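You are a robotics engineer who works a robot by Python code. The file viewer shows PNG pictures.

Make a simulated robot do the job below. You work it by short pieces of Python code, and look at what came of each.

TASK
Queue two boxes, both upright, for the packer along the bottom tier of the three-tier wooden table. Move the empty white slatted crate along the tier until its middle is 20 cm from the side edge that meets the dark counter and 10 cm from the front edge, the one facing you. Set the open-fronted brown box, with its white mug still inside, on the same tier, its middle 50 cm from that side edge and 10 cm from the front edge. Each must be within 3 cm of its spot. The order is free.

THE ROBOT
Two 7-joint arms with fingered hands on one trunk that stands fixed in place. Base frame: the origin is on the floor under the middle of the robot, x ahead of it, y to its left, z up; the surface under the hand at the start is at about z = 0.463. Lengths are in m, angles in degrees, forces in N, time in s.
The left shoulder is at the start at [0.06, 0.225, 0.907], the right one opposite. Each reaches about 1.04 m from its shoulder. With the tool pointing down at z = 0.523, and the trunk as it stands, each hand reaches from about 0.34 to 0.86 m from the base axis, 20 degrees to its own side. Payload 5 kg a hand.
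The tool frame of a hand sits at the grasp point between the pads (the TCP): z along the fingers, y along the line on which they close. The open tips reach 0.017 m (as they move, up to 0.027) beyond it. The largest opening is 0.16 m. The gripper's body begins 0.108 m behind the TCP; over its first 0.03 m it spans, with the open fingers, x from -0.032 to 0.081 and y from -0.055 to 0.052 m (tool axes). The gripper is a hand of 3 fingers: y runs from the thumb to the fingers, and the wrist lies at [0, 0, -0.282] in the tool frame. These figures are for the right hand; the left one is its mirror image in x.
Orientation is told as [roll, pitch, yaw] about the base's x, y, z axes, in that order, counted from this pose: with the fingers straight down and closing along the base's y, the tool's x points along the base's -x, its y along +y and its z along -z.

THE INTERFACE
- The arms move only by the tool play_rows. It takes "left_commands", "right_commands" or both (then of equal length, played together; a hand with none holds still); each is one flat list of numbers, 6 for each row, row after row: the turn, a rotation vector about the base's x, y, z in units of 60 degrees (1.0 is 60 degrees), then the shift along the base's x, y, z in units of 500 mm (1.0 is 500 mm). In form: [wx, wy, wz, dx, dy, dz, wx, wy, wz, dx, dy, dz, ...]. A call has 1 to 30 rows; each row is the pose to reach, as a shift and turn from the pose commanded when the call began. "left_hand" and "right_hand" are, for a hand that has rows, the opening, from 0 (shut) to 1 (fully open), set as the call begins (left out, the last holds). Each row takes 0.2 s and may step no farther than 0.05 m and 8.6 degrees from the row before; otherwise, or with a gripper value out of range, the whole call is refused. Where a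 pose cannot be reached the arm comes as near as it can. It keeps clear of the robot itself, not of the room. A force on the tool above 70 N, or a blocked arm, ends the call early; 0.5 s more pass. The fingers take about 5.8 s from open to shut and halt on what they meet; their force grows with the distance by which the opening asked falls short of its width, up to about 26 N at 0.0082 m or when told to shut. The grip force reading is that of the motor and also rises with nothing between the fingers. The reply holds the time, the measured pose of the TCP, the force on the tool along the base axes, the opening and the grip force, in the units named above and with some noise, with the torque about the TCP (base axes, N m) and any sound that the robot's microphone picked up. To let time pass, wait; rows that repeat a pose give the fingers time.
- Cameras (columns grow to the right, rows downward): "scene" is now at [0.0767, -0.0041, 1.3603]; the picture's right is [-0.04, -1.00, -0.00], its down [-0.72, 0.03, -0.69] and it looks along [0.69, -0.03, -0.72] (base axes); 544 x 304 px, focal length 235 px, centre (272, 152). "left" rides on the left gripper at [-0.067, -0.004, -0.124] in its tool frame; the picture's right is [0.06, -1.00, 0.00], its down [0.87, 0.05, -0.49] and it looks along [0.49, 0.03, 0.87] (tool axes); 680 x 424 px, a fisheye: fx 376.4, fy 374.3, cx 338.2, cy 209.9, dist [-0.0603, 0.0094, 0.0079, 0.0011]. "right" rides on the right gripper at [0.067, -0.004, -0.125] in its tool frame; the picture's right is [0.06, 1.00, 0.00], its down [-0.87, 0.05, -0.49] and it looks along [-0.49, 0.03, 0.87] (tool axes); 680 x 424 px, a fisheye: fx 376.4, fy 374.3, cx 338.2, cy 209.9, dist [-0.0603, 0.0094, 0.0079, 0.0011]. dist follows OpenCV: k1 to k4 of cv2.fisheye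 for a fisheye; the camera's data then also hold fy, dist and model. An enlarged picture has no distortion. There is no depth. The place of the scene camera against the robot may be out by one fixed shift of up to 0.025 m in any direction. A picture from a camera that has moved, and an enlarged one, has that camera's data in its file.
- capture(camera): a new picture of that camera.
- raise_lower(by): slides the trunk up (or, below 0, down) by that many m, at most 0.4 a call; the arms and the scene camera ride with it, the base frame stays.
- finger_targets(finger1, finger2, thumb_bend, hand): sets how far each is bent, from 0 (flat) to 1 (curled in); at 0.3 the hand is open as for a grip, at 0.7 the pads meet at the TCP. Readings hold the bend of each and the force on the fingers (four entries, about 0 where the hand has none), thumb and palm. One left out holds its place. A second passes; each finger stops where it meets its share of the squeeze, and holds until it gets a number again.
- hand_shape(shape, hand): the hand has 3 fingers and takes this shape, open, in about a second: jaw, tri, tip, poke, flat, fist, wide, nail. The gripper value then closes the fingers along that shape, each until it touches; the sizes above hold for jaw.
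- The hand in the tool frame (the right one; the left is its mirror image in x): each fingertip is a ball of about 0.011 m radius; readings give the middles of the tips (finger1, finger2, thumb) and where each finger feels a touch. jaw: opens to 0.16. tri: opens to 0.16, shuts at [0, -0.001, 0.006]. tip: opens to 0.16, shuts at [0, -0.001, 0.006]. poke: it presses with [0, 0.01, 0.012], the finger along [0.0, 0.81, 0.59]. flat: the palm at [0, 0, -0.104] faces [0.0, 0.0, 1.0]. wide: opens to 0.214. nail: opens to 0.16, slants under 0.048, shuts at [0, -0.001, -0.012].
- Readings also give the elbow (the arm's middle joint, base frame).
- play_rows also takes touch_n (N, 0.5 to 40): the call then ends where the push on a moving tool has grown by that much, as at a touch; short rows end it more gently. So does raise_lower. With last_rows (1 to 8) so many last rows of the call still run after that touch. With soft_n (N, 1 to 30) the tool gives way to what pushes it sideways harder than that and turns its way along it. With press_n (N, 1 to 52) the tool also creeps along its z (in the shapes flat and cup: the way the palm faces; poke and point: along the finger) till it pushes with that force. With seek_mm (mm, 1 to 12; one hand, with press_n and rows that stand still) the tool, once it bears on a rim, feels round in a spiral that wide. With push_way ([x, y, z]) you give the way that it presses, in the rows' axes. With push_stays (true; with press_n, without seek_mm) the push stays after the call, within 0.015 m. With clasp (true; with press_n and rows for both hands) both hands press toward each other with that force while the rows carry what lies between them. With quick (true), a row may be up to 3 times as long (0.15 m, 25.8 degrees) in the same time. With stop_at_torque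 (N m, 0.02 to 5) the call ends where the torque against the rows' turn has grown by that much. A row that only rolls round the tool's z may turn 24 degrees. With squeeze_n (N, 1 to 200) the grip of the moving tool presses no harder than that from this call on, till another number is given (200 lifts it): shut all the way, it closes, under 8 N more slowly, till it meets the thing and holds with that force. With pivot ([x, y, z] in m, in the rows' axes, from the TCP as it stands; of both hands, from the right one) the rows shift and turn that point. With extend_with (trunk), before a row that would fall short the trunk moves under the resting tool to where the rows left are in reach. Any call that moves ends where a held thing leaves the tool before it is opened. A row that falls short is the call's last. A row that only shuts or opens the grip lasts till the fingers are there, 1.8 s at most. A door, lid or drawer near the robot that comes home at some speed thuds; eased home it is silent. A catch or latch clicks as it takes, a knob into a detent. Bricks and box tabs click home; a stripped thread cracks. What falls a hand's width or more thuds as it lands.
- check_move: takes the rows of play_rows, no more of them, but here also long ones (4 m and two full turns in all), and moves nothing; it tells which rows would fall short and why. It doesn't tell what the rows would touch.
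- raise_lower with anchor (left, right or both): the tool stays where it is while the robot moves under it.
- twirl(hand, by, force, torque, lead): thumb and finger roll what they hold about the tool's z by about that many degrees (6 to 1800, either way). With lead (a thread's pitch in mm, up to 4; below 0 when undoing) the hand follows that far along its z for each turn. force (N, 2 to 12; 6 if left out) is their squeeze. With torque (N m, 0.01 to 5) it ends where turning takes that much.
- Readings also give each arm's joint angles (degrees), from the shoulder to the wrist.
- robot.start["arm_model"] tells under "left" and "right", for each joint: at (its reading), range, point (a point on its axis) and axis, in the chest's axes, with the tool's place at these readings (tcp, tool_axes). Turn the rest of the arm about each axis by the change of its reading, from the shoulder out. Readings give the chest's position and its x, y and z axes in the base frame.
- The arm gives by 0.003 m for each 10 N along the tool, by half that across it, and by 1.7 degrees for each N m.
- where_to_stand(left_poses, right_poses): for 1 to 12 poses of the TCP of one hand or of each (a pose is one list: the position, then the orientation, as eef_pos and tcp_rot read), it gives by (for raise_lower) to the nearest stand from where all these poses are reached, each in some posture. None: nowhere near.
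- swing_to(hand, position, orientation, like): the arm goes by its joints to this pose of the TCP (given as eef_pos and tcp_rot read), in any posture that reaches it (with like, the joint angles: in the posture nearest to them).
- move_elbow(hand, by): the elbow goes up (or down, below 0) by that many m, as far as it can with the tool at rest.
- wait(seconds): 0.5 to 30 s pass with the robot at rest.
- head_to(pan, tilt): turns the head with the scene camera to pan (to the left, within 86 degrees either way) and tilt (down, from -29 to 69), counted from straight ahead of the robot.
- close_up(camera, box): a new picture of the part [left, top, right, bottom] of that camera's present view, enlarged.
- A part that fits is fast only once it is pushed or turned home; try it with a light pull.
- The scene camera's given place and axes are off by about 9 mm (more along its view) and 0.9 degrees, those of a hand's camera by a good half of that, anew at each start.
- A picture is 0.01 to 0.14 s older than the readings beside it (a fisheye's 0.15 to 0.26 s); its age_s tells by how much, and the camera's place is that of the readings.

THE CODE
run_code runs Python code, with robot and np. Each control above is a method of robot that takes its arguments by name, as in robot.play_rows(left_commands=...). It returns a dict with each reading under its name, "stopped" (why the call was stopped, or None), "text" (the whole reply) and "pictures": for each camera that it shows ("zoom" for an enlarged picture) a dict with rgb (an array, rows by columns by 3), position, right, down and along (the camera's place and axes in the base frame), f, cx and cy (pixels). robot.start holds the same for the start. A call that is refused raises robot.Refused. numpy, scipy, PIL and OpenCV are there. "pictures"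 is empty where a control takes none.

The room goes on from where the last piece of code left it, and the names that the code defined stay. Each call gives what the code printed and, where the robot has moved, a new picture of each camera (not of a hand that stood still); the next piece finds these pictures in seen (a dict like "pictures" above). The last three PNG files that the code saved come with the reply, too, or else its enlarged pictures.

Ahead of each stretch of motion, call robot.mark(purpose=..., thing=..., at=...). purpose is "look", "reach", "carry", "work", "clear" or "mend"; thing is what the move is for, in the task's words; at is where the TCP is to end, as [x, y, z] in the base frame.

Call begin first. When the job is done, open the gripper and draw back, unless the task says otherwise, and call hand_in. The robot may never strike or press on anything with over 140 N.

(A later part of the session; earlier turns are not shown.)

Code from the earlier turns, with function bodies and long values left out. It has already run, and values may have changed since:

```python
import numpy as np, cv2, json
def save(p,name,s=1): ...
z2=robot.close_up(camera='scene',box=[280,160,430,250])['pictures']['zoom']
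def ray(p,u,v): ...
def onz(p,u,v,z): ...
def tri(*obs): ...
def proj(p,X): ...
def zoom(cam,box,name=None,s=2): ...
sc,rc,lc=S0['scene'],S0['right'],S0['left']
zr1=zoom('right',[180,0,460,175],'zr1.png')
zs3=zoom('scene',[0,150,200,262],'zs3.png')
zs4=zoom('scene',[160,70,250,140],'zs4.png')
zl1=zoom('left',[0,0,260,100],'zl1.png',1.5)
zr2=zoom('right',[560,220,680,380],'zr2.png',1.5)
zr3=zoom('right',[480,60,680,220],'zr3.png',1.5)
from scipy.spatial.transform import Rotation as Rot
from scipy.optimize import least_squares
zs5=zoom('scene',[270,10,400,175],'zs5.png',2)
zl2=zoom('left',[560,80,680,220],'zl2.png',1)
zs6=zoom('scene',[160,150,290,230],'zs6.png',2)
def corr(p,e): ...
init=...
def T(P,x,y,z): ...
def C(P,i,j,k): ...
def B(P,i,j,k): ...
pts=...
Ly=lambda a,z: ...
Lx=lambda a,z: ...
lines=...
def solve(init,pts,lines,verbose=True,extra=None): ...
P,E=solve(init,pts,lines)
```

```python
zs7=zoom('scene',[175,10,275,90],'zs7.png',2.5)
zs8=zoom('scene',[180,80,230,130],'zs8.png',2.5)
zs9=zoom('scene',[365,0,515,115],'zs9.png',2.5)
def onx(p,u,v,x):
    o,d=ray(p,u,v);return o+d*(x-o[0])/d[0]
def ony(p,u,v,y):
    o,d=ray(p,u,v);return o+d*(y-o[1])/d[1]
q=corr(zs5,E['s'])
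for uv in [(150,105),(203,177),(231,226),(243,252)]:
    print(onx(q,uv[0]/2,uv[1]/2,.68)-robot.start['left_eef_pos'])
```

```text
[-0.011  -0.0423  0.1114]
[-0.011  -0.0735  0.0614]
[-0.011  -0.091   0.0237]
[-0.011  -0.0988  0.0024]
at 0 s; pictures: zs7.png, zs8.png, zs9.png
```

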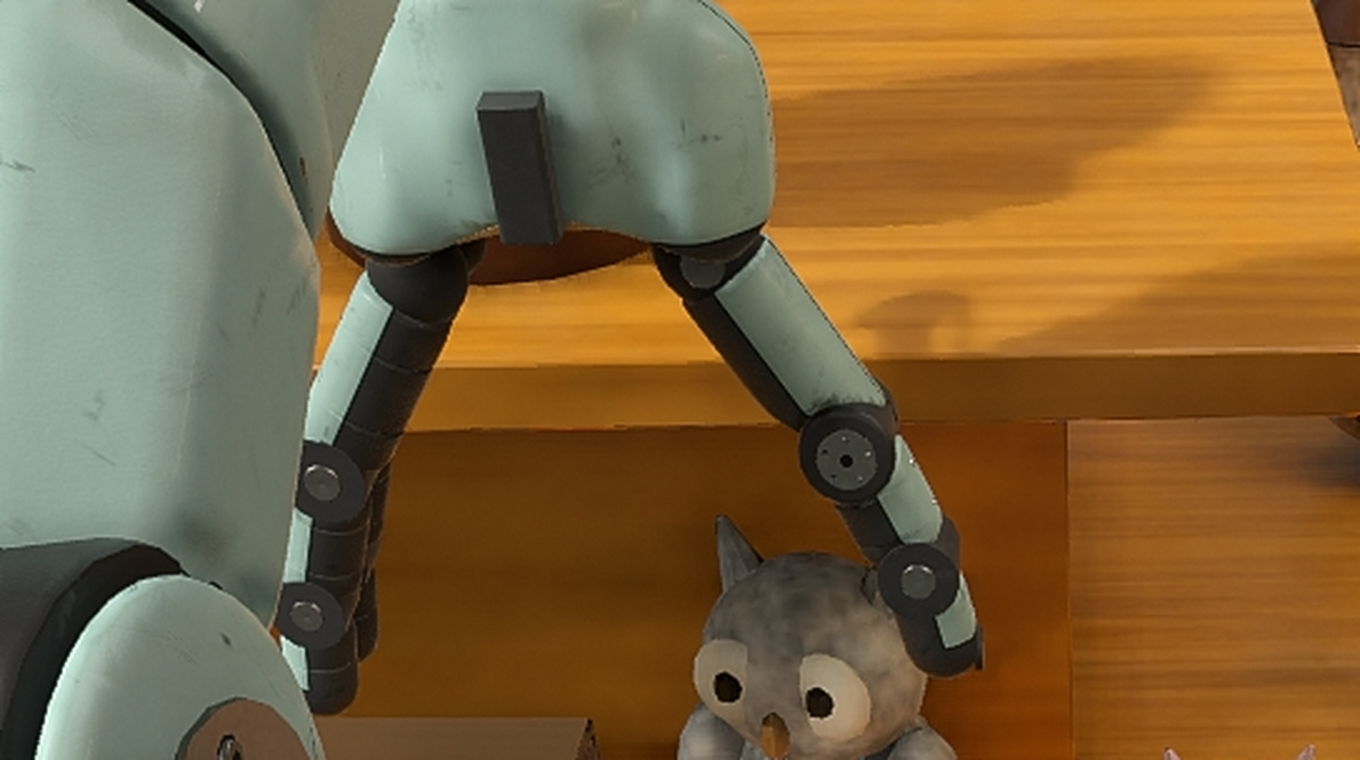

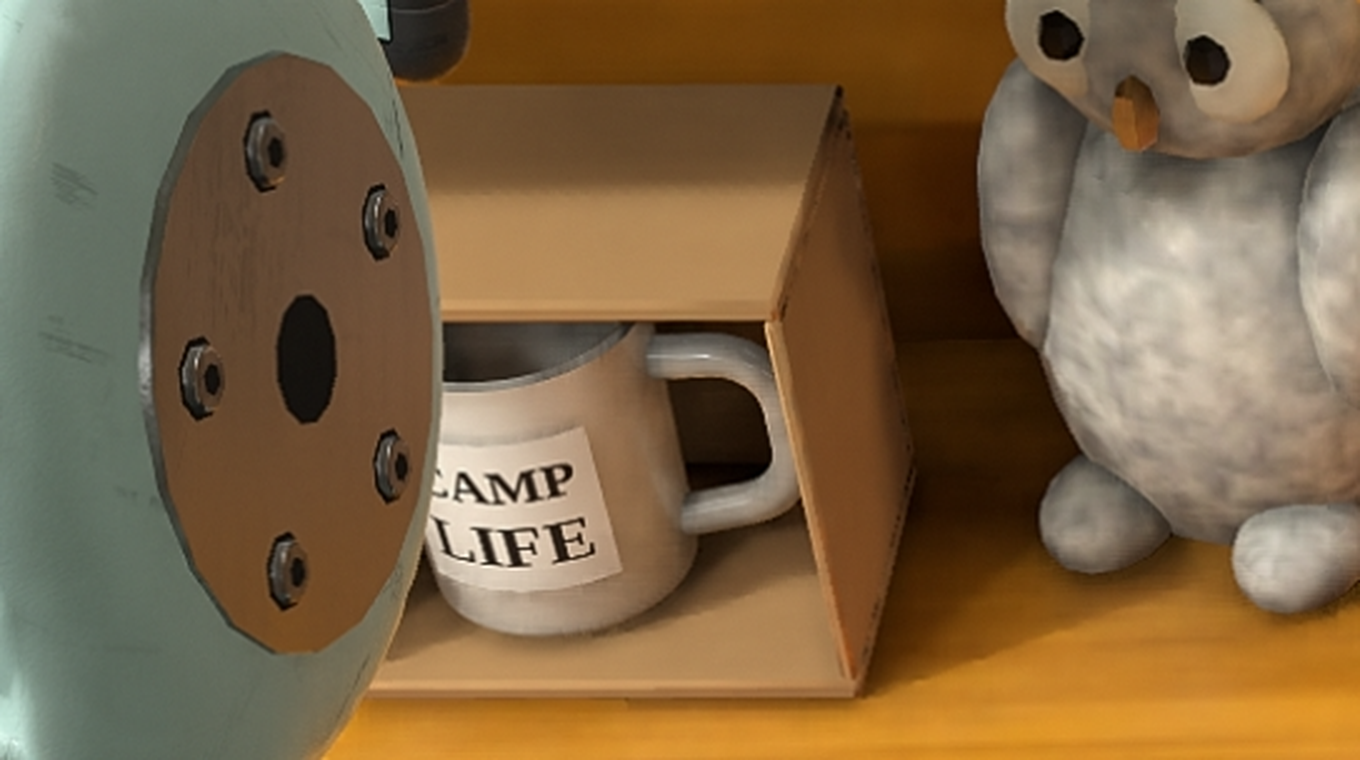

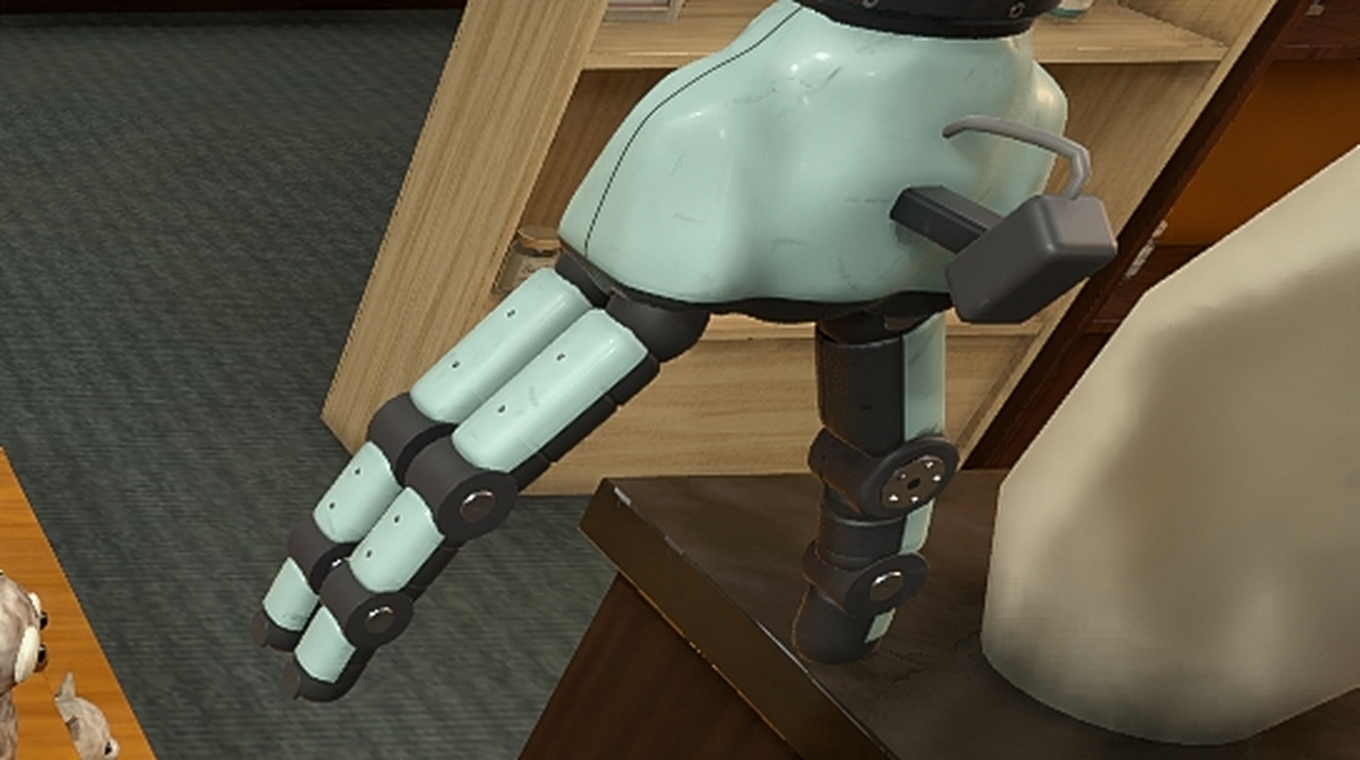

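```python
q=corr(zs7,E['s']);L0=np.array(robot.start['left_eef_pos'])
for uv,x in [((700,270),.676),((846,460),.676),((917,581),.678),((940,648),.691),((415,275),.676),((320,482),.662),((305,616),.664),((322,685),.676)]:
    print(onx(q,uv[0]/2.5,uv[1]/2.5,x)-L0)
q=corr(zs8,E['s'])
print('box BFR',onz(q,858/2.5,697/2.5,P['z2']),'BBR',onz(q,915/2.5,470/2.5,P['z2']))
for uv in [(560,635),(470,617),(670,597),(698,545),(435,575)]: print('mug base',onz(q,uv[0]/2.5,uv[1]/2.5,P['z2']+.003))
print('mug rim',onx(q,470/2.5,392/2.5,.815))
print('handle',onx(q,720/2.5,352/2.5,.852),onx(q,780/2.5,430/2.5,.852),onx(q,720/2.5,512/2.5,.852))
print('owl',onz(q,1090/2.5,560/2.5,P['z2']),onx(q,980/2.5,180/2.5,.885), 'post',onz(q,950/2.5,341/2.5,P['z2']))
q=corr(sc,E['s'])
print('snowman',onz(q,205/2.5,370/2.5,P['z2']+.03),onz(q,130/2.5,225/2.5,P['z2']+.25), tri((q,205/2.5,345/2.5),(corr(zl1,E['l']),170/1.5,790/1.5)))
print('counter',ony(q,1068/2.5,185/2.5,-.6),ony(q,1359/2.5,470/2.5,-.6),ony(q,1080/2.5,215/2.5,-.61), onz(q,975/2.5,755/2.5,0))
q=corr(zs6,E['s']);print('sign top',onx(q,287,96,.613),onz(q,186,201,.462),onz(q,324,176,.462))
```

```text
[-0.015  -0.0405  0.1131]
[-0.015  -0.0738  0.0622]
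[-0.013  -0.0908  0.0253]
[ 0.     -0.0955 -0.0029]
[-0.015   0.0331  0.113 ]
[-0.029   0.0669  0.0649]
[-0.027   0.0817  0.0254]
[-0.015   0.0867 -0.0028]
box BFR [0.7972 0.187  0.7663] BBR [0.8962 0.1834 0.7663]
mug base [0.8223 0.2679 0.7693]
mug base [0.8309 0.2932 0.7693]
mug base [0.8374 0.2415 0.7693]
mug base [0.86   0.2375 0.7693]
mug base [0.8495 0.3063 0.7693]
mug rim [0.815  0.27   0.8512]
handle [0.852  0.2173 0.8363] [0.852  0.2064 0.8118] [0.852  0.2271 0.786 ]
owl [0.8531 0.1311 0.7663] [0.885  0.1499 0.8647] post [0.9593 0.1803 0.7663]
snowman [0.6598 0.6225 0.7963] [0.6646 0.5811 1.0163] (array([0.7012, 0.6354, 0.7982]), [0.0075, 0.0075])
counter [ 0.8441 -0.6     0.9456] [ 0.3401 -0.6     0.9457] [ 0.8044 -0.61    0.9197] [ 0.3222 -0.6026  0.    ]
sign top [0.613  0.1335 0.682 ] [0.6385 0.2814 0.462 ] [0.6665 0.1233 0.462 ]
at 0 s; pictures: none, as the robot has not moved
```

```python
za=zoom('scene',[300,182,390,236],'za.png',2.5)
zb=zoom('right',[370,30,450,140],'zb.png',1.5)
def Rof(rpy): return Rot.from_euler('xyz',rpy,degrees=True)
R0=np.diag([-1.,1,-1])
cmd={h:[np.array(robot.start[h+'_eef_pos']),Rof([0,0,0])] for h in('left','right')}
def rows(h,poses):
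    p0,r0=cmd[h];out=[]
    for p,r in poses: out+=list((r*r0.inv()).as_rotvec(degrees=True)/60)+list((np.array(p)-p0)/.5)
    return [float(x) for x in out]
rt=Rof([0,-15,0])
print(robot.check_move(right_commands=rows('right',[([.50,-.26,.85],Rof([0,-6,0])),([.52,-.2,.68],rt),([.56,-.194,.53],rt),([.569,-.286,.53],rt),([.53,-.3,.65],rt)]))['text'])
for sgn in(-1,1):
  for phi in(30,40):
    rl=Rof([0,-(90-phi),0])*Rof([0,0,90*sgn])
    print(sgn,phi,robot.check_move(left_commands=rows('left',[([.72,.265,.92],rl),([.825,.265,.881],rl),([.82,.265,.91],rl),([.49,.1,.91],rl),([.49,-.05,.72],rl),([.55,-.1,.6],rl),([.55,-.1,.577],rl)]))['text'])
```

```text
every row is in reach
right fingertips at the last pose, as now bent (base frame): [[0.518, -0.209, 0.64], [0.547, -0.209, 0.648], [0.532, -0.391, 0.646]]
-1 30 left hand would fall short: row 4, 5 (row 4: joint 4 at its end (1 is at the shoulder); short by 0.055 m and 0.0 degrees; another posture of the arm reaches the last pose; with extend_with the robot looks for a place from which the rows are in reach)
left fingertips at the last pose, as now bent (base frame): [[0.6, -0.115, 0.652], [0.6, -0.085, 0.652], [0.508, -0.1, 0.494]]
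-1 40 every row is in reach
left fingertips at the last pose, as now bent (base frame): [[0.613, -0.115, 0.642], [0.613, -0.085, 0.642], [0.494, -0.1, 0.503]]
1 30 left hand would fall short: row 4, 5, 6, 7 (row 4: joint 4 at its end (1 is at the shoulder); short by 0.055 m and 0.0 degrees; another posture of the arm reaches the last pose; with extend_with the robot looks for a place from which the rows are in reach)
left fingertips at the last pose, as now bent (base frame): [[0.509, -0.085, 0.495], [0.509, -0.115, 0.495], [0.6, -0.1, 0.654]]
1 40 left hand would fall short: row 6 (row 6: joint 7 at its end (1 is at the shoulder); short by 0.137 m and 0.0 degrees; another posture of the arm reaches the last pose; with extend_with the robot looks for a place from which the rows are in reach)
left fingertips at the last pose, as now bent (base frame): [[0.496, -0.085, 0.503], [0.496, -0.115, 0.503], [0.612, -0.1, 0.644]]
at 0 s; pictures: scene, za.png, zb.png
```

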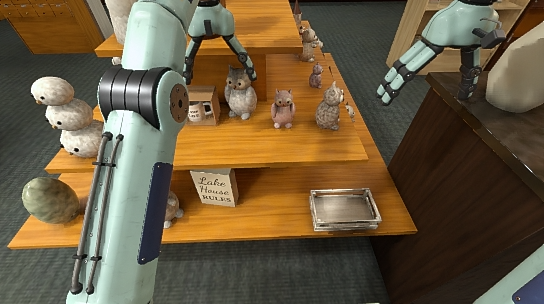

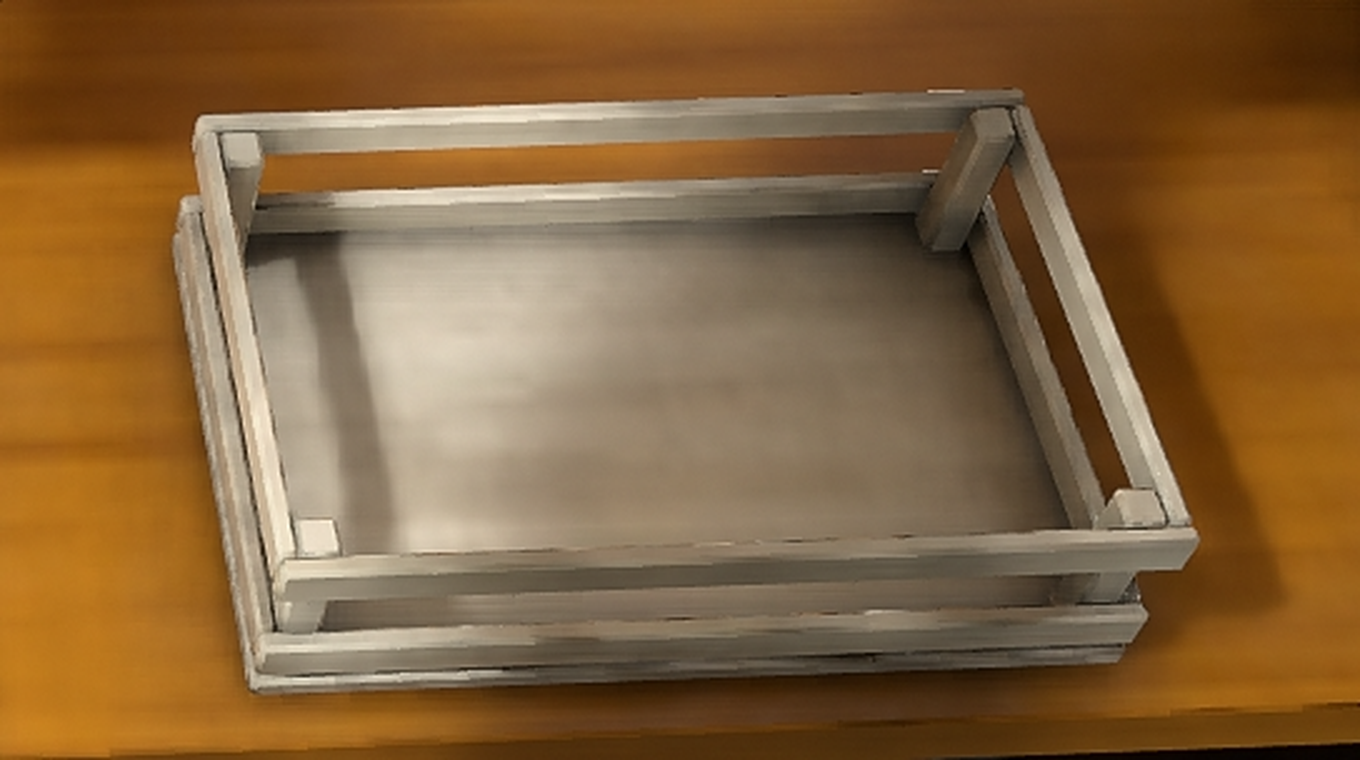

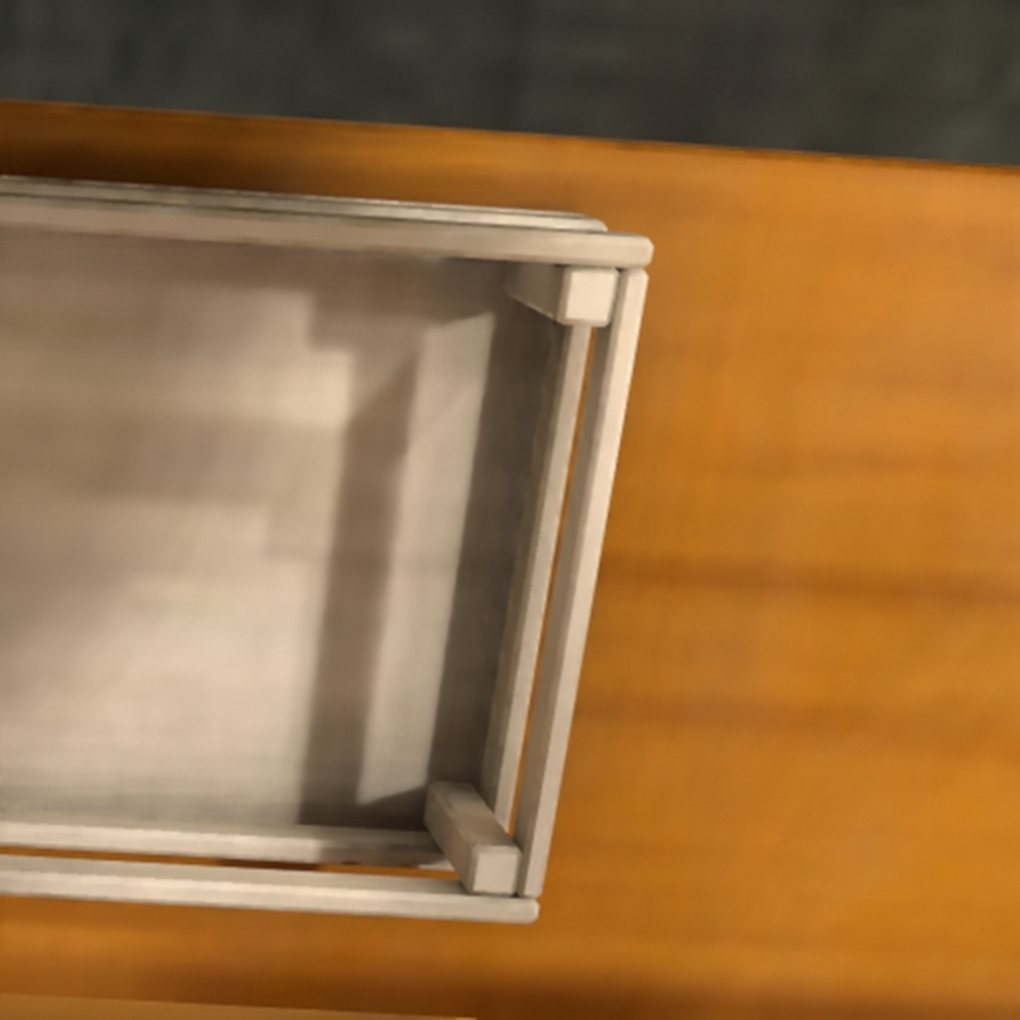

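```python
from scipy.interpolate import PchipInterpolator
def path(h,way,v=.04,w=7.,n=None):
    p0,r0=cmd[h]
    X=np.array([np.r_[p0,0,0,0]]+[np.r_[p,(r*r0.inv()).as_rotvec(degrees=True)] for p,r in way])
    cost=lambda D:np.maximum(np.linalg.norm(D[:,:3],axis=1)/v,np.linalg.norm(D[:,3:],axis=1)/w)
    t=np.r_[0,np.cumsum(cost(np.diff(X,axis=0))+1e-6)]
    f=PchipInterpolator(t,X);tt=np.linspace(0,t[-1],600);Y=f(tt)
    s=np.r_[0,np.cumsum(cost(np.diff(Y,axis=0))+1e-9)]
    if n is None: n=int(np.ceil(s[-1]))+2
    sp=np.array([min(1,(i+1)/3,(n-i)/3) for i in range(n)]);u=np.cumsum(sp)/sp.sum()*s[-1]
    Z=f(np.interp(u,s,tt))
    return [(z[:3],Rot.from_rotvec(z[3:],degrees=True)*r0) for z in Z]
def show(r,h):
    print('stopped',r['stopped'],'t',r['clock'],'chest',r['chest position'])
    for k in ['eef_pos','tcp_rot','ft_force','torque','width','grasp_force','bend','finger forces','fingertips','joint angles','elbow']: print(' ',k,r.get(h+'_'+k))
    for k in r:
        if k not in robot.start: print(' +',k,r[k])
def play(h,poses,hand=None,**kw):
    a={h+'_commands':rows(h,poses)}
    if hand is not None:a[h+'_hand']=hand
    r=robot.play_rows(**a,**kw)
    if r['stopped']: cmd[h]=[np.array(r[h+'_eef_pos']),Rof(r[h+'_tcp_rot'])];print(r['text'])
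    else: cmd[h]=[np.array(poses[-1][0],float),poses[-1][1]]
    show(r,h);return r
robot.mark(purpose='reach',thing='white slatted crate',at=[.561,-.194,.53])
r=play('right',path('right',[([.500,-.235,.83],Rof([0,-9,0])),([.515,-.197,.70],Rof([0,-14,0])),([.545,-.194,.59],rt)]),hand=.3)
```

```text
stopped None t 3.7 chest [-0.0002, 0.0006, 0.9067]
  eef_pos [0.5452, -0.1937, 0.5907]
  tcp_rot [0.2, -14.8, -0.4]
  ft_force [0.3, -0.1, -0.5]
  torque [0.03, 0.04, 0.02]
  width 0.0483
  grasp_force 0.1
  bend [0.58, 0.58, 0.58]
  finger forces [0.0, 0.0, 0.0, 0.1, 0.0, 0.0]
  fingertips [[0.0152, 0.0334, 0.0063], [-0.0147, 0.0343, 0.0057], [-0.0002, -0.036, 0.0052]]
  joint angles [-17.4, 41.9, -18.5, 125.7, -91.7, 9.4, -1.4]
  elbow [0.3445, -0.2462, 1.1913]
 + right joints allow a turn about the tool's z of [180.0, -250.0]
at 4 s; pictures: scene, right
```

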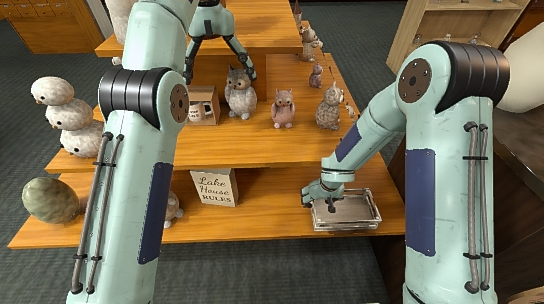

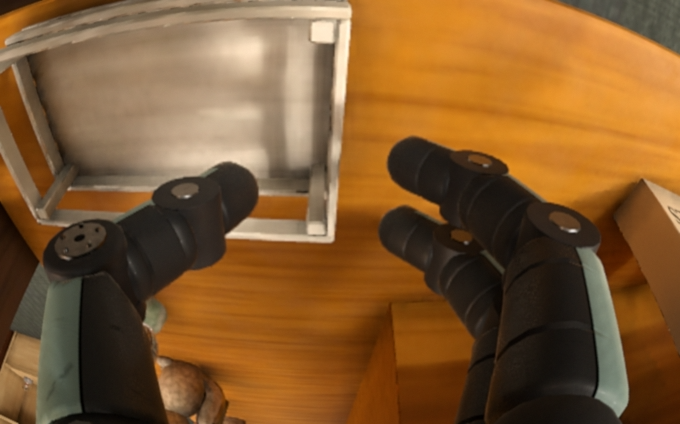

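```python
r1=seen['right'];save(r1,'r1.png',2)
q=corr(r1,E['r'])
for ij in [(-1,1),(1,1),(1,-1),(-1,-1)]: print(ij,proj(q,C(P,*ij,1)))
print(proj(q,[P['sx'],P['sy'],P['z1']]))
# finger joints in tool frame
def toolcam(h,p,r):
    R=Rof(r[h+'_tcp_rot']).as_matrix()@R0;q=dict(p)
    q['position']=R.T@(p['position']-np.array(r[h+'_eef_pos']))
    for k in('right','down','along'):q[k]=R.T@p[k]
    return q
tq=toolcam('right',q,r)
for t in r['right_fingertips']: print('tip',proj(tq,t),proj(toolcam('right',r1,r),t))
for uv,x in [((81,240),.016),((185,190),.014),((564,222),.029),((479,160),.027)]: print(onx(tq,*uv,x))
```

```text
(-1, 1) [351.8318   6.6443]
(1, 1) [335.2328 233.7411]
(1, -1) [ 44.0273 216.9595]
(-1, -1) [-26.01    61.6844]
[639.2623 173.7596]
tip [424.4697 146.1685] [428.0528 165.7179]
tip [415.8305 212.4375] [418.1827 231.6668]
tip [247.8768 173.9208] [247.9726 192.4358]
[ 0.016  -0.0634 -0.0698]
[ 0.014  -0.0456 -0.0382]
[ 0.029   0.0458 -0.0728]
[ 0.027   0.0387 -0.0357]
at 4 s; pictures: r1.png
```

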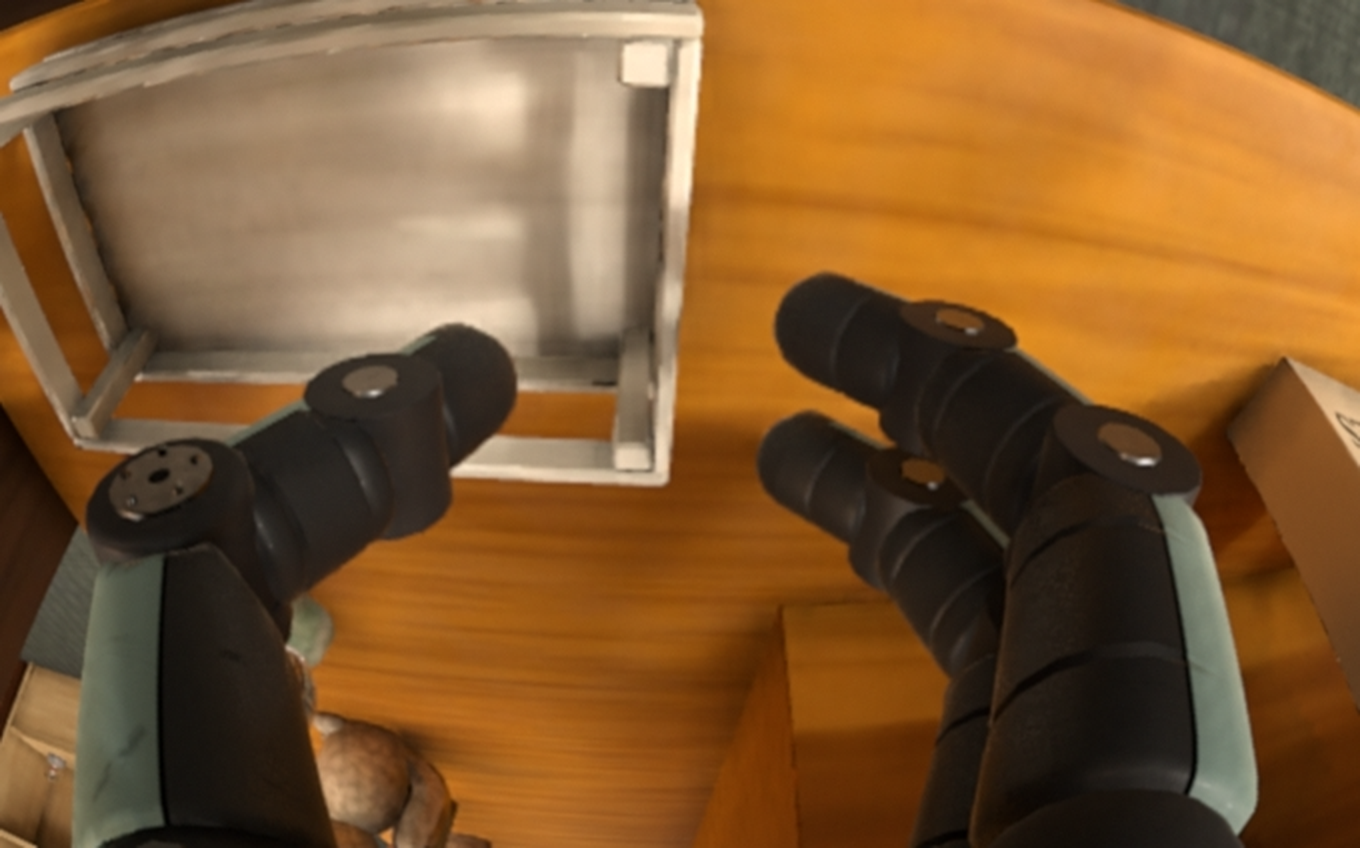

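```python
def tipsW(h,r):
    R=Rof(r[h+'_tcp_rot']).as_matrix()@R0
    return [np.array(r[h+'_eef_pos'])+R@np.array(t) for t in r[h+'_fingertips']]
def solve(init,pts,lines,verbose=True,extra=None):
    keys=list(init)
    def unpack(x):
        return dict(zip(keys,x)),{c:x[len(keys)+6*i:len(keys)+6*i+6] for i,c in enumerate('srl')}
    def res(x):
        P,E=unpack(x);r=[]
        for c,p,u,v,f in pts:
            o,d=ray(corr(p,E[c]),u,v);w=f(P)-o;r+=list(np.cross(d,w)/np.hypot(.0025*np.linalg.norm(w),.001))
        for c,p,u,v,f in lines:
            o,d=ray(corr(p,E[c]),u,v);a,t=f(P);n=np.cross(a-o,t);r.append(d@n/np.linalg.norm(n)/.003)
        r+=list(E['s'][:3]/.012)+list(E['s'][3:]/.011)
        for c in 'rl': r+=list(E[c][:3]/.004)+list(E[c][3:]/.006)
        r.append((P['z1']-.463)/.005)
        if extra: r+=extra(P)
        return np.array(r)
    s=least_squares(res,np.r_[[init[k] for k in keys],np.zeros(18)])
    P,E=unpack(s.x);sd=np.sqrt(np.diag(np.linalg.pinv(s.jac.T@s.jac)))
    if verbose:
        print('; '.join(f'{k} {P[k]:.4f}±{e:.4f}' for k,e in zip(keys,sd)))
        print(E,s.cost,np.abs(s.fun).max(),np.abs(s.fun).argmax()//3)
    return P,E
K=lambda X:(lambda P:X)
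for t,uv in zip(tipsW('right',r),[(415,163),(403,230),(231,189)]): pts.append(('r',r1,*uv,K(t)))
pts+=[('r',r1,351,4,lambda P:C(P,-1,1,1)),('r',r1,334,243,lambda P:C(P,1,1,1)),('r',r1,37,223,lambda P:C(P,1,-1,1)),('r',r1,642,178.5,lambda P:np.array([P['sx'],P['sy'],P['z1']]))]
lines+=[('r',r1,552,0,Ly('x1','z1')),('r',r1,679,53,Ly('x1','z1'))]
print([proj(lc,t) for t in tipsW('left',robot.start)])
for t,uv in zip(tipsW('left',robot.start),[(115,166),(136,231),(566,173)]): pts.append(('l',lc,*uv,K(t)))
tl=tipsW('left',robot.start);tr=tipsW('right',robot.start)
pts+=[('s',zs7,940/2.5,645/2.5,K(tl[2])),('s',zs7,324/2.5,683/2.5,K(tl[1])),('s',zs9,838/2.5,628/2.5,K(tr[2])),('s',zs9,322/2.5,668/2.5,K(tr[0]))]
P,E=solve(P,pts,lines)
print('slat y',P['cy']+P['cw']/2-.003,'shift',T(P,P['x1']+.1,P['y1']+.2,0)[:2]-[P['cx'],P['cy']])
```

```text
[array([126.6273, 183.9939]), array([146.5705, 239.0456]), array([547.9054, 191.9142])]
yaw -0.0003±0.0028; x1 0.4694±0.0013; y1 -0.5967±0.0030; z1 0.4649±0.0025; y1l 0.9949±0.0076; x2 0.5894±0.0012; y2 -0.3497±0.0022; z2 0.7660±0.0019; y2l 0.7258±0.0053; x3 0.7704±0.0013; y3 -0.1201±0.0032; z3 1.0744±0.0024; y3l 0.4856±0.0040; cx 0.5580±0.0016; cy -0.3095±0.0011; ca 0.0000±0.0050; cw 0.2483±0.0015; cd 0.1481±0.0014; ch 0.0717±0.0025; bx 0.7921±0.0016; by 0.2607±0.0017; ba -0.0414±0.0085; bw 0.1419±0.0018; bd 0.1010±0.0039; bh 0.1157±0.0016; sx 0.6086±0.0021; sy 0.1370±0.0026
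{'s': array([-0.0025,  0.0114, -0.0069,  0.0053, -0.0001,  0.0025]), 'r': array([ 0.0052,  0.0007,  0.0014, -0.0023,  0.0082,  0.009 ]), 'l': array([-0.0015,  0.0059,  0.0124, -0.0011, -0.0004,  0.003 ])} 21.286188906374832 3.1118778943881233 57
slat y -0.18831048043371829 shift [ 0.0113 -0.0874]
at 4 s; pictures: none, as the robot has not moved
```

```python
g=[.557,-.1885,.532]
r=play('right',path('right',[(g,rt)],v=.02))
r=play('right',[(np.array(g),rt)],hand=0,squeeze_n=12)
```

```text
stopped None t 5.2 chest [0.0003, -0.0001, 0.9056]
  eef_pos [0.558, -0.1894, 0.5333]
  tcp_rot [-1.0, -15.1, 0.3]
  ft_force [2.4, -0.3, -0.3]
  torque [-0.08, 0.03, 0.11]
  width 0.0497
  grasp_force 0.1
  bend [0.58, 0.58, 0.57]
  finger forces [0.1, 0.0, 0.0, 0.0, 3.2, 0.1]
  fingertips [[0.0152, 0.0334, 0.0063], [-0.0147, 0.0343, 0.0057], [0.0, -0.0383, 0.005]]
  joint angles [-9.1, 49.7, -10.1, 121.6, -115.7, 16.9, 16.8]
  elbow [0.388, -0.2598, 1.1397]
 + right_touch [None, None, [0.0089, -0.0407, -0.0013]]
 + right joints allow a turn about the tool's z of [230.0, -240.0]
stopped None t 8.0 chest [0.0009, -0.0004, 0.9079]
  eef_pos [0.557, -0.1871, 0.533]
  tcp_rot [-0.1, -14.9, 0.1]
  ft_force [0.4, 0.8, -0.2]
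  torque [-0.03, -0.03, 0.03]
  width 0.0268
  grasp_force 5.5
  bend [0.73, 0.62, 0.62]
  finger forces [0.0, 1.6, 0.0, 0.1, 1.0, 0.0]
  fingertips [[0.0152, 0.0031, 0.0033], [-0.015, 0.0263, 0.0047], [0.0001, -0.0242, 0.0016]]
  joint angles [-7.8, 49.6, -9.1, 121.7, -117.0, 16.7, 17.5]
  elbow [0.3894, -0.2708, 1.1383]
 + left_mean force [0.07, 0.11, -0.01]
 + right_mean force [-0.01, 0.71, 0.14]
 + right_touch [None, [-0.0209, 0.0199, 0.0063], [0.0065, -0.0162, 0.0002]]
 + right joints allow a turn about the tool's z of [230.0, -240.0]
at 8 s; pictures: scene, right
```

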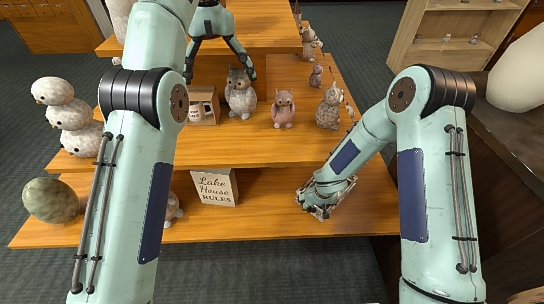

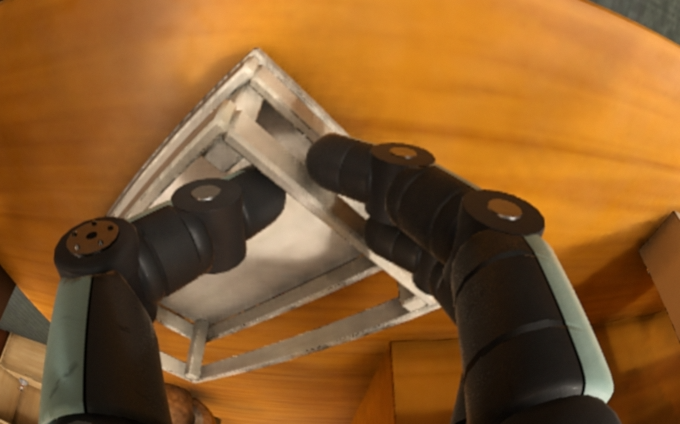

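```python
r2=seen['right'];save(r2,'r2.png',2)
zc=zoom('scene',[270,150,400,240],'zc.png',2.5)
print(r['text'])
q=corr(r2,E['r'])
for n,uv,z in [('FL bottom',(257,47),P['z1']+.005),('FL top',(233,108),P['z1']+P['ch']),('BR top',(196,383),P['z1']+P['ch']),('BL top',(442,303),P['z1']+P['ch'])]: print(n,onz(q,*uv,z))
```

```text
clock: 8.0
left_eef_pos: [0.6903, 0.1233, 1.0274]
left_tcp_rot: [0.1, 0.0, -0.1]
left_ft_force: [-0.3, 0.2, 0.5]
left_mean force: [0.07, 0.11, -0.01]
left_torque: [0.02, 0.03, 0.02]
left_width: 0.1597
left_grasp_force: 0.0
left_shape: jaw
left_bend: [0.3, 0.3, 0.3]
left_finger forces: [0.0, 0.0, 0.1, 0.0, 0.0, 0.0]
left_fingertips: [[-0.0146, 0.0913, 0.0058], [0.0144, 0.0906, 0.0062], [0.0006, -0.0917, 0.0052]]
left_joint angles: [-25.7, 52.6, -25.6, 24.2, -54.3, 140.8, 44.4]
left_elbow: [0.3739, 0.1755, 1.157]
right_eef_pos: [0.557, -0.1871, 0.533]
right_tcp_rot: [-0.1, -14.9, 0.1]
right_ft_force: [0.4, 0.8, -0.2]
right_mean force: [-0.01, 0.71, 0.14]
right_torque: [-0.03, -0.03, 0.03]
right_width: 0.0268
right_grasp_force: 5.5
right_shape: jaw
right_bend: [0.73, 0.62, 0.62]
right_finger forces: [0.0, 1.6, 0.0, 0.1, 1.0, 0.0]
right_fingertips: [[0.0152, 0.0031, 0.0033], [-0.015, 0.0263, 0.0047], [0.0001, -0.0242, 0.0016]]
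right_touch: [-, [-0.0209, 0.0199, 0.0063], [0.0065, -0.0162, 0.0002]]
right_joint angles: [-7.8, 49.6, -9.1, 121.7, -117.0, 16.7, 17.5]
right_elbow: [0.3894, -0.2708, 1.1383]
right joints allow a turn about the tool's z of: [230.0, -240.0]
trunk travel left (down, up): [-0.295, 0.295]
chest position: [0.0009, -0.0004, 0.9079]
chest axes: [[1.0, 0.0, -0.0001], [0.0, 1.0, 0.0], [0.0001, 0.0, 1.0]]
head pan, tilt: [-2.1, 46.1]
FL bottom [ 0.5198 -0.222   0.4699]
FL top [ 0.5161 -0.2163  0.5366]
BR top [ 0.7909 -0.2987  0.5366]
BL top [ 0.6218 -0.1239  0.5366]
at 8 s; pictures: r2.png, zc.png
```

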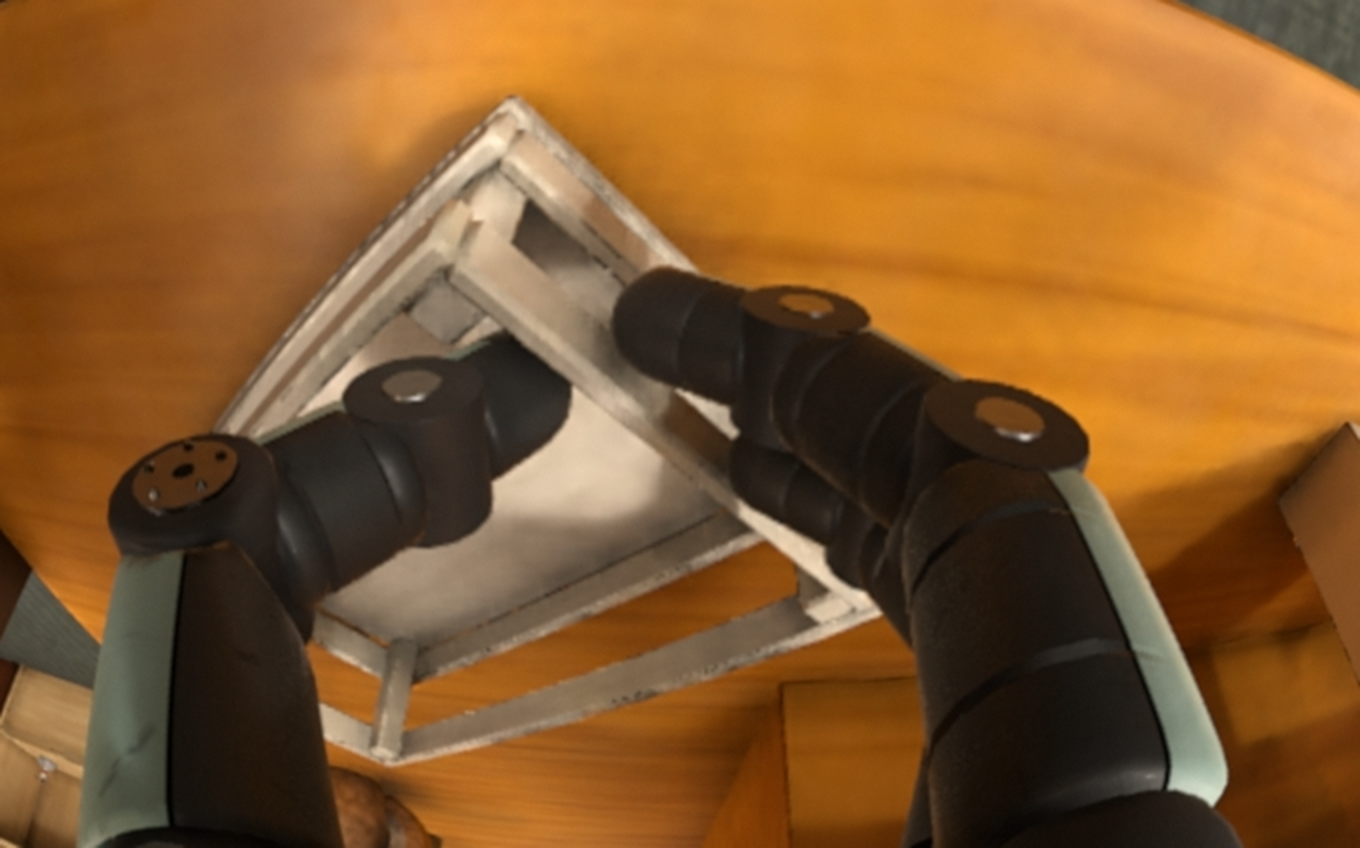

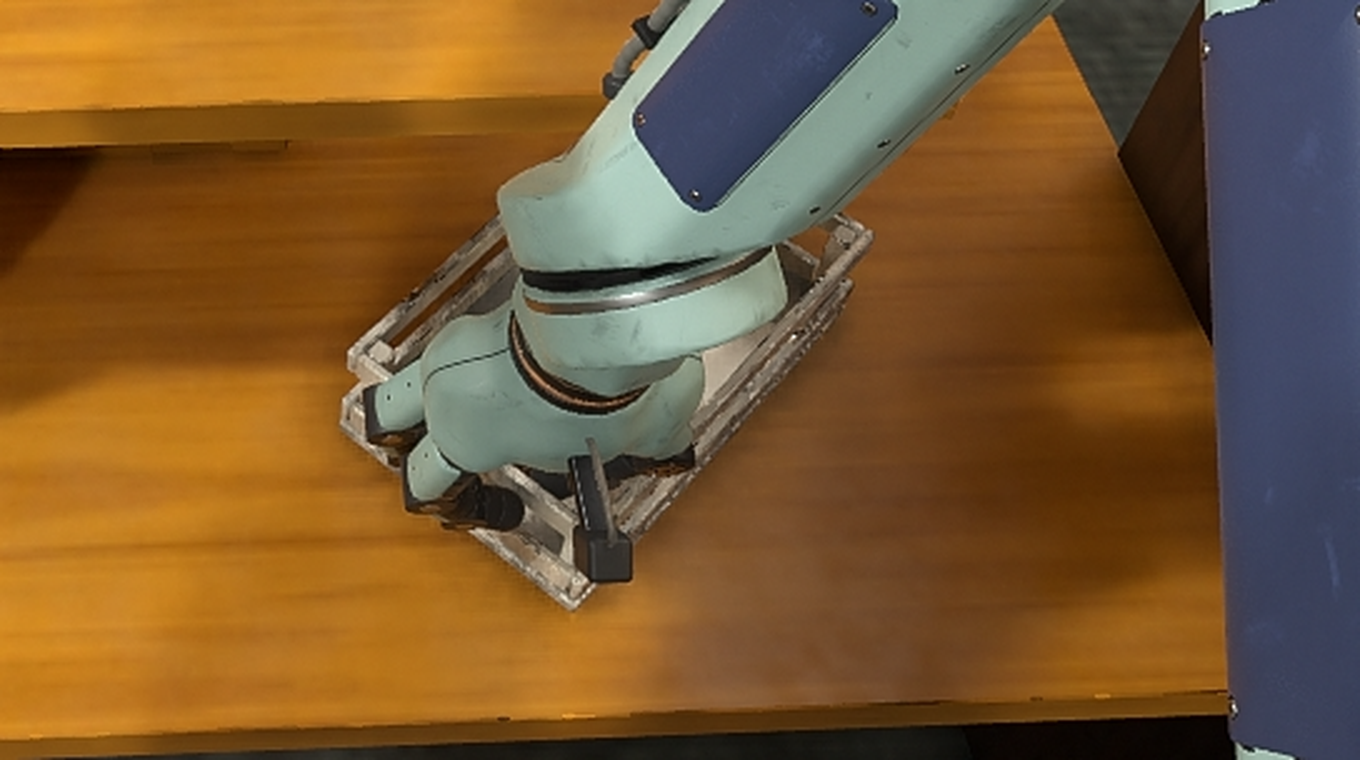

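```python
c=robot.capture(camera='right');print(c['text'])
r3=c['pictures']['right'];save(r3,'r3.png',2)
def fitC(obs,x0):
    def res(x):
        Q=dict(P,cx=x[0],cy=x[1],ca=x[2]);out=[]
        for cam,p,u,v,ijk in obs:
            o,d=ray(corr(p,E[cam]),u,v);w=C(Q,*ijk)-o;out+=list(np.cross(d,w)/np.hypot(.0025*np.linalg.norm(w),.001))
        return out
    s=least_squares(res,x0);print(s.x,np.degrees(s.x[2]),s.cost);return s.x
cr=fitC([('r',r2,256,47,(-1,1,.05)),('r',r2,231,103,(-1,1,1)),('r',r2,196,383,(1,-1,1)),('s',zc,573/2.5,611/2.5,(-1,1,0)),('s',zc,346/2.5,352/2.5,(1,1,1)),('s',zc,875/2.5,233/2.5,(-1,-1,1))],[.65,-.26,.7])
```

```text
taken
[ 0.6566 -0.2601  0.7524] 43.10742233165424 14.608968246991815
at 8 s; pictures: r3.png
```

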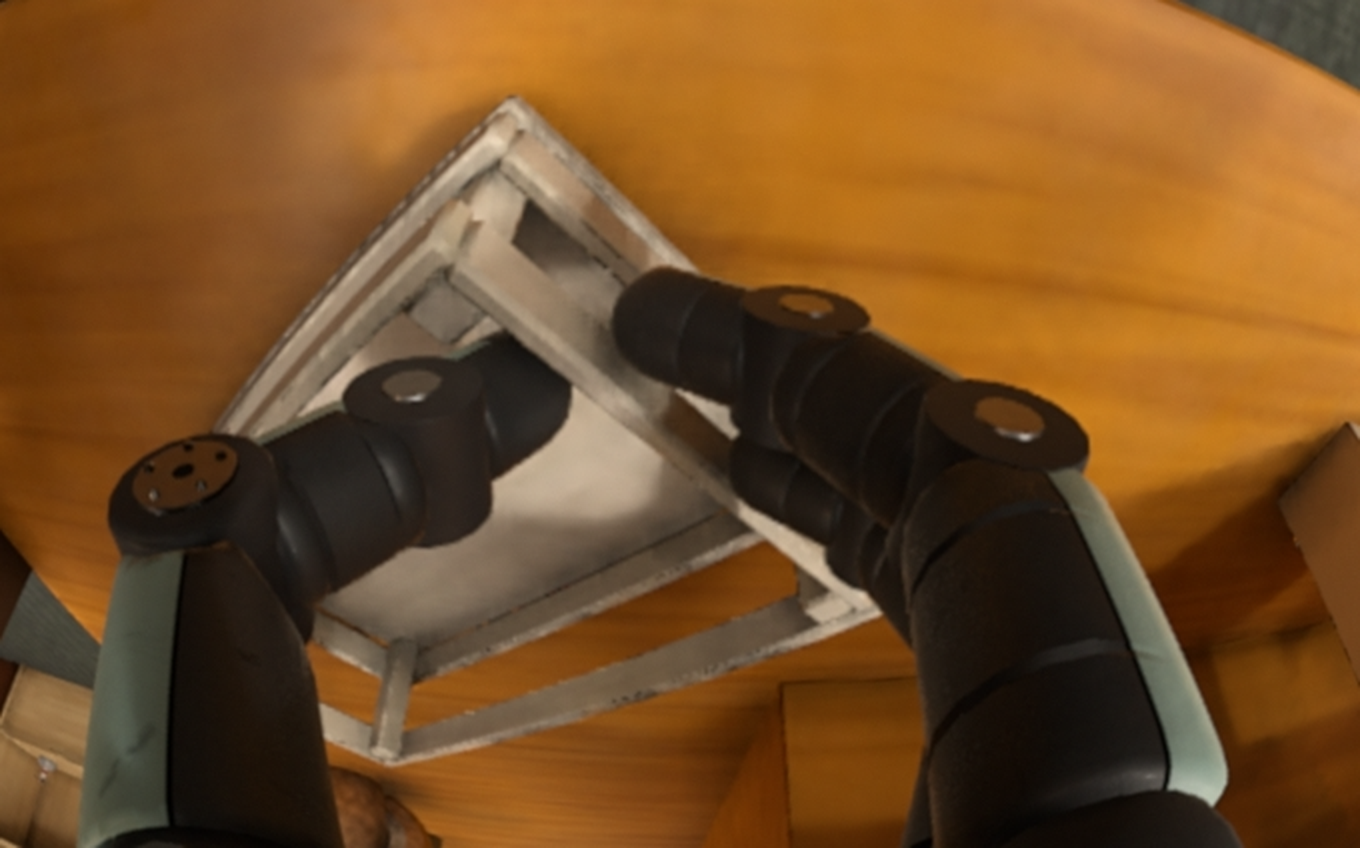

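```python
ca=cr[2];ex=np.array([np.cos(ca),np.sin(ca)]);ey=np.array([-np.sin(ca),np.cos(ca)])
g=np.r_[cr[:2]+ey*(P['cw']/2-.003)-ex*.018,.532];rg=Rof([0,0,43])*rt
ps=path('right',[(g,rg)],w=7.5);print(g,robot.check_move(right_commands=rows('right',ps))['text'])
robot.mark(purpose='mend',thing='white slatted crate',at=[float(x) for x in g])
r=play('right',ps,hand=.25)
```

```text
[ 0.5606 -0.184   0.532 ] every row is in reach
right fingertips at the last pose, as now bent (base frame): [[0.549, -0.19, 0.526], [0.554, -0.153, 0.532], [0.578, -0.2, 0.531]]
stopped None t 10.0 chest [0.0009, -0.0006, 0.9079]
  eef_pos [0.5606, -0.1832, 0.531]
  tcp_rot [0.0, -15.1, 43.3]
  ft_force [0.7, -0.3, 0.5]
  torque [0.01, -0.01, 0.01]
  width 0.0391
  grasp_force 0.0
  bend [0.6, 0.6, 0.6]
  finger forces [0.0, 0.0, 0.0, 0.0, 0.0, 0.0]
  fingertips [[0.0142, 0.0297, 0.0064], [-0.0146, 0.0292, 0.0078], [0.0002, -0.0325, 0.0047]]
  joint angles [-7.2, 49.4, -15.6, 117.7, -131.3, -4.3, -3.3]
  elbow [0.3886, -0.2792, 1.1379]
 + right joints allow a turn about the tool's z of [200.0, -200.0]
at 10 s; pictures: scene, right
```

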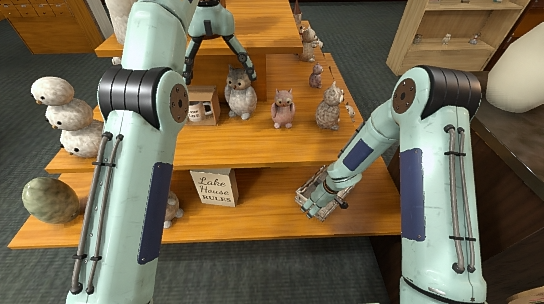

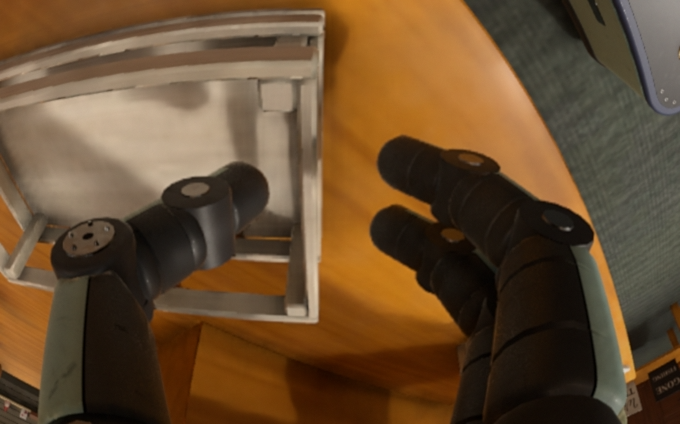

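```python
r=play('right',[(g,rg)],hand=0,squeeze_n=20)
```

```text
stopped None t 12.5 chest [0.0009, -0.0004, 0.9079]
  eef_pos [0.5608, -0.1828, 0.5328]
  tcp_rot [0.0, -15.3, 43.1]
  ft_force [0.6, -0.3, -0.1]
  torque [0.03, -0.04, 0.04]
  width 0.0026
  grasp_force 19.8
  bend [0.71, 0.71, 0.68]
  finger forces [7.0, 10.5, 0.0, 0.1, 17.4, 0.0]
  fingertips [[0.0156, 0.0073, 0.0049], [-0.0144, 0.0081, 0.0063], [0.0003, -0.0157, 0.0038]]
  joint angles [-7.2, 49.4, -15.5, 117.7, -131.2, -4.3, -3.3]
  elbow [0.3886, -0.2792, 1.1379]
 + left_mean force [0.07, 0.05, -0.01]
 + right_mean force [-0.06, 0.14, 0.17]
 + right_touch [[0.0149, 0.0003, 0.0053], [-0.0148, -0.0004, 0.0058], [-0.0003, -0.0062, 0.0042]]
 + right joints allow a turn about the tool's z of [200.0, -200.0]
at 12 s; pictures: scene, right
```

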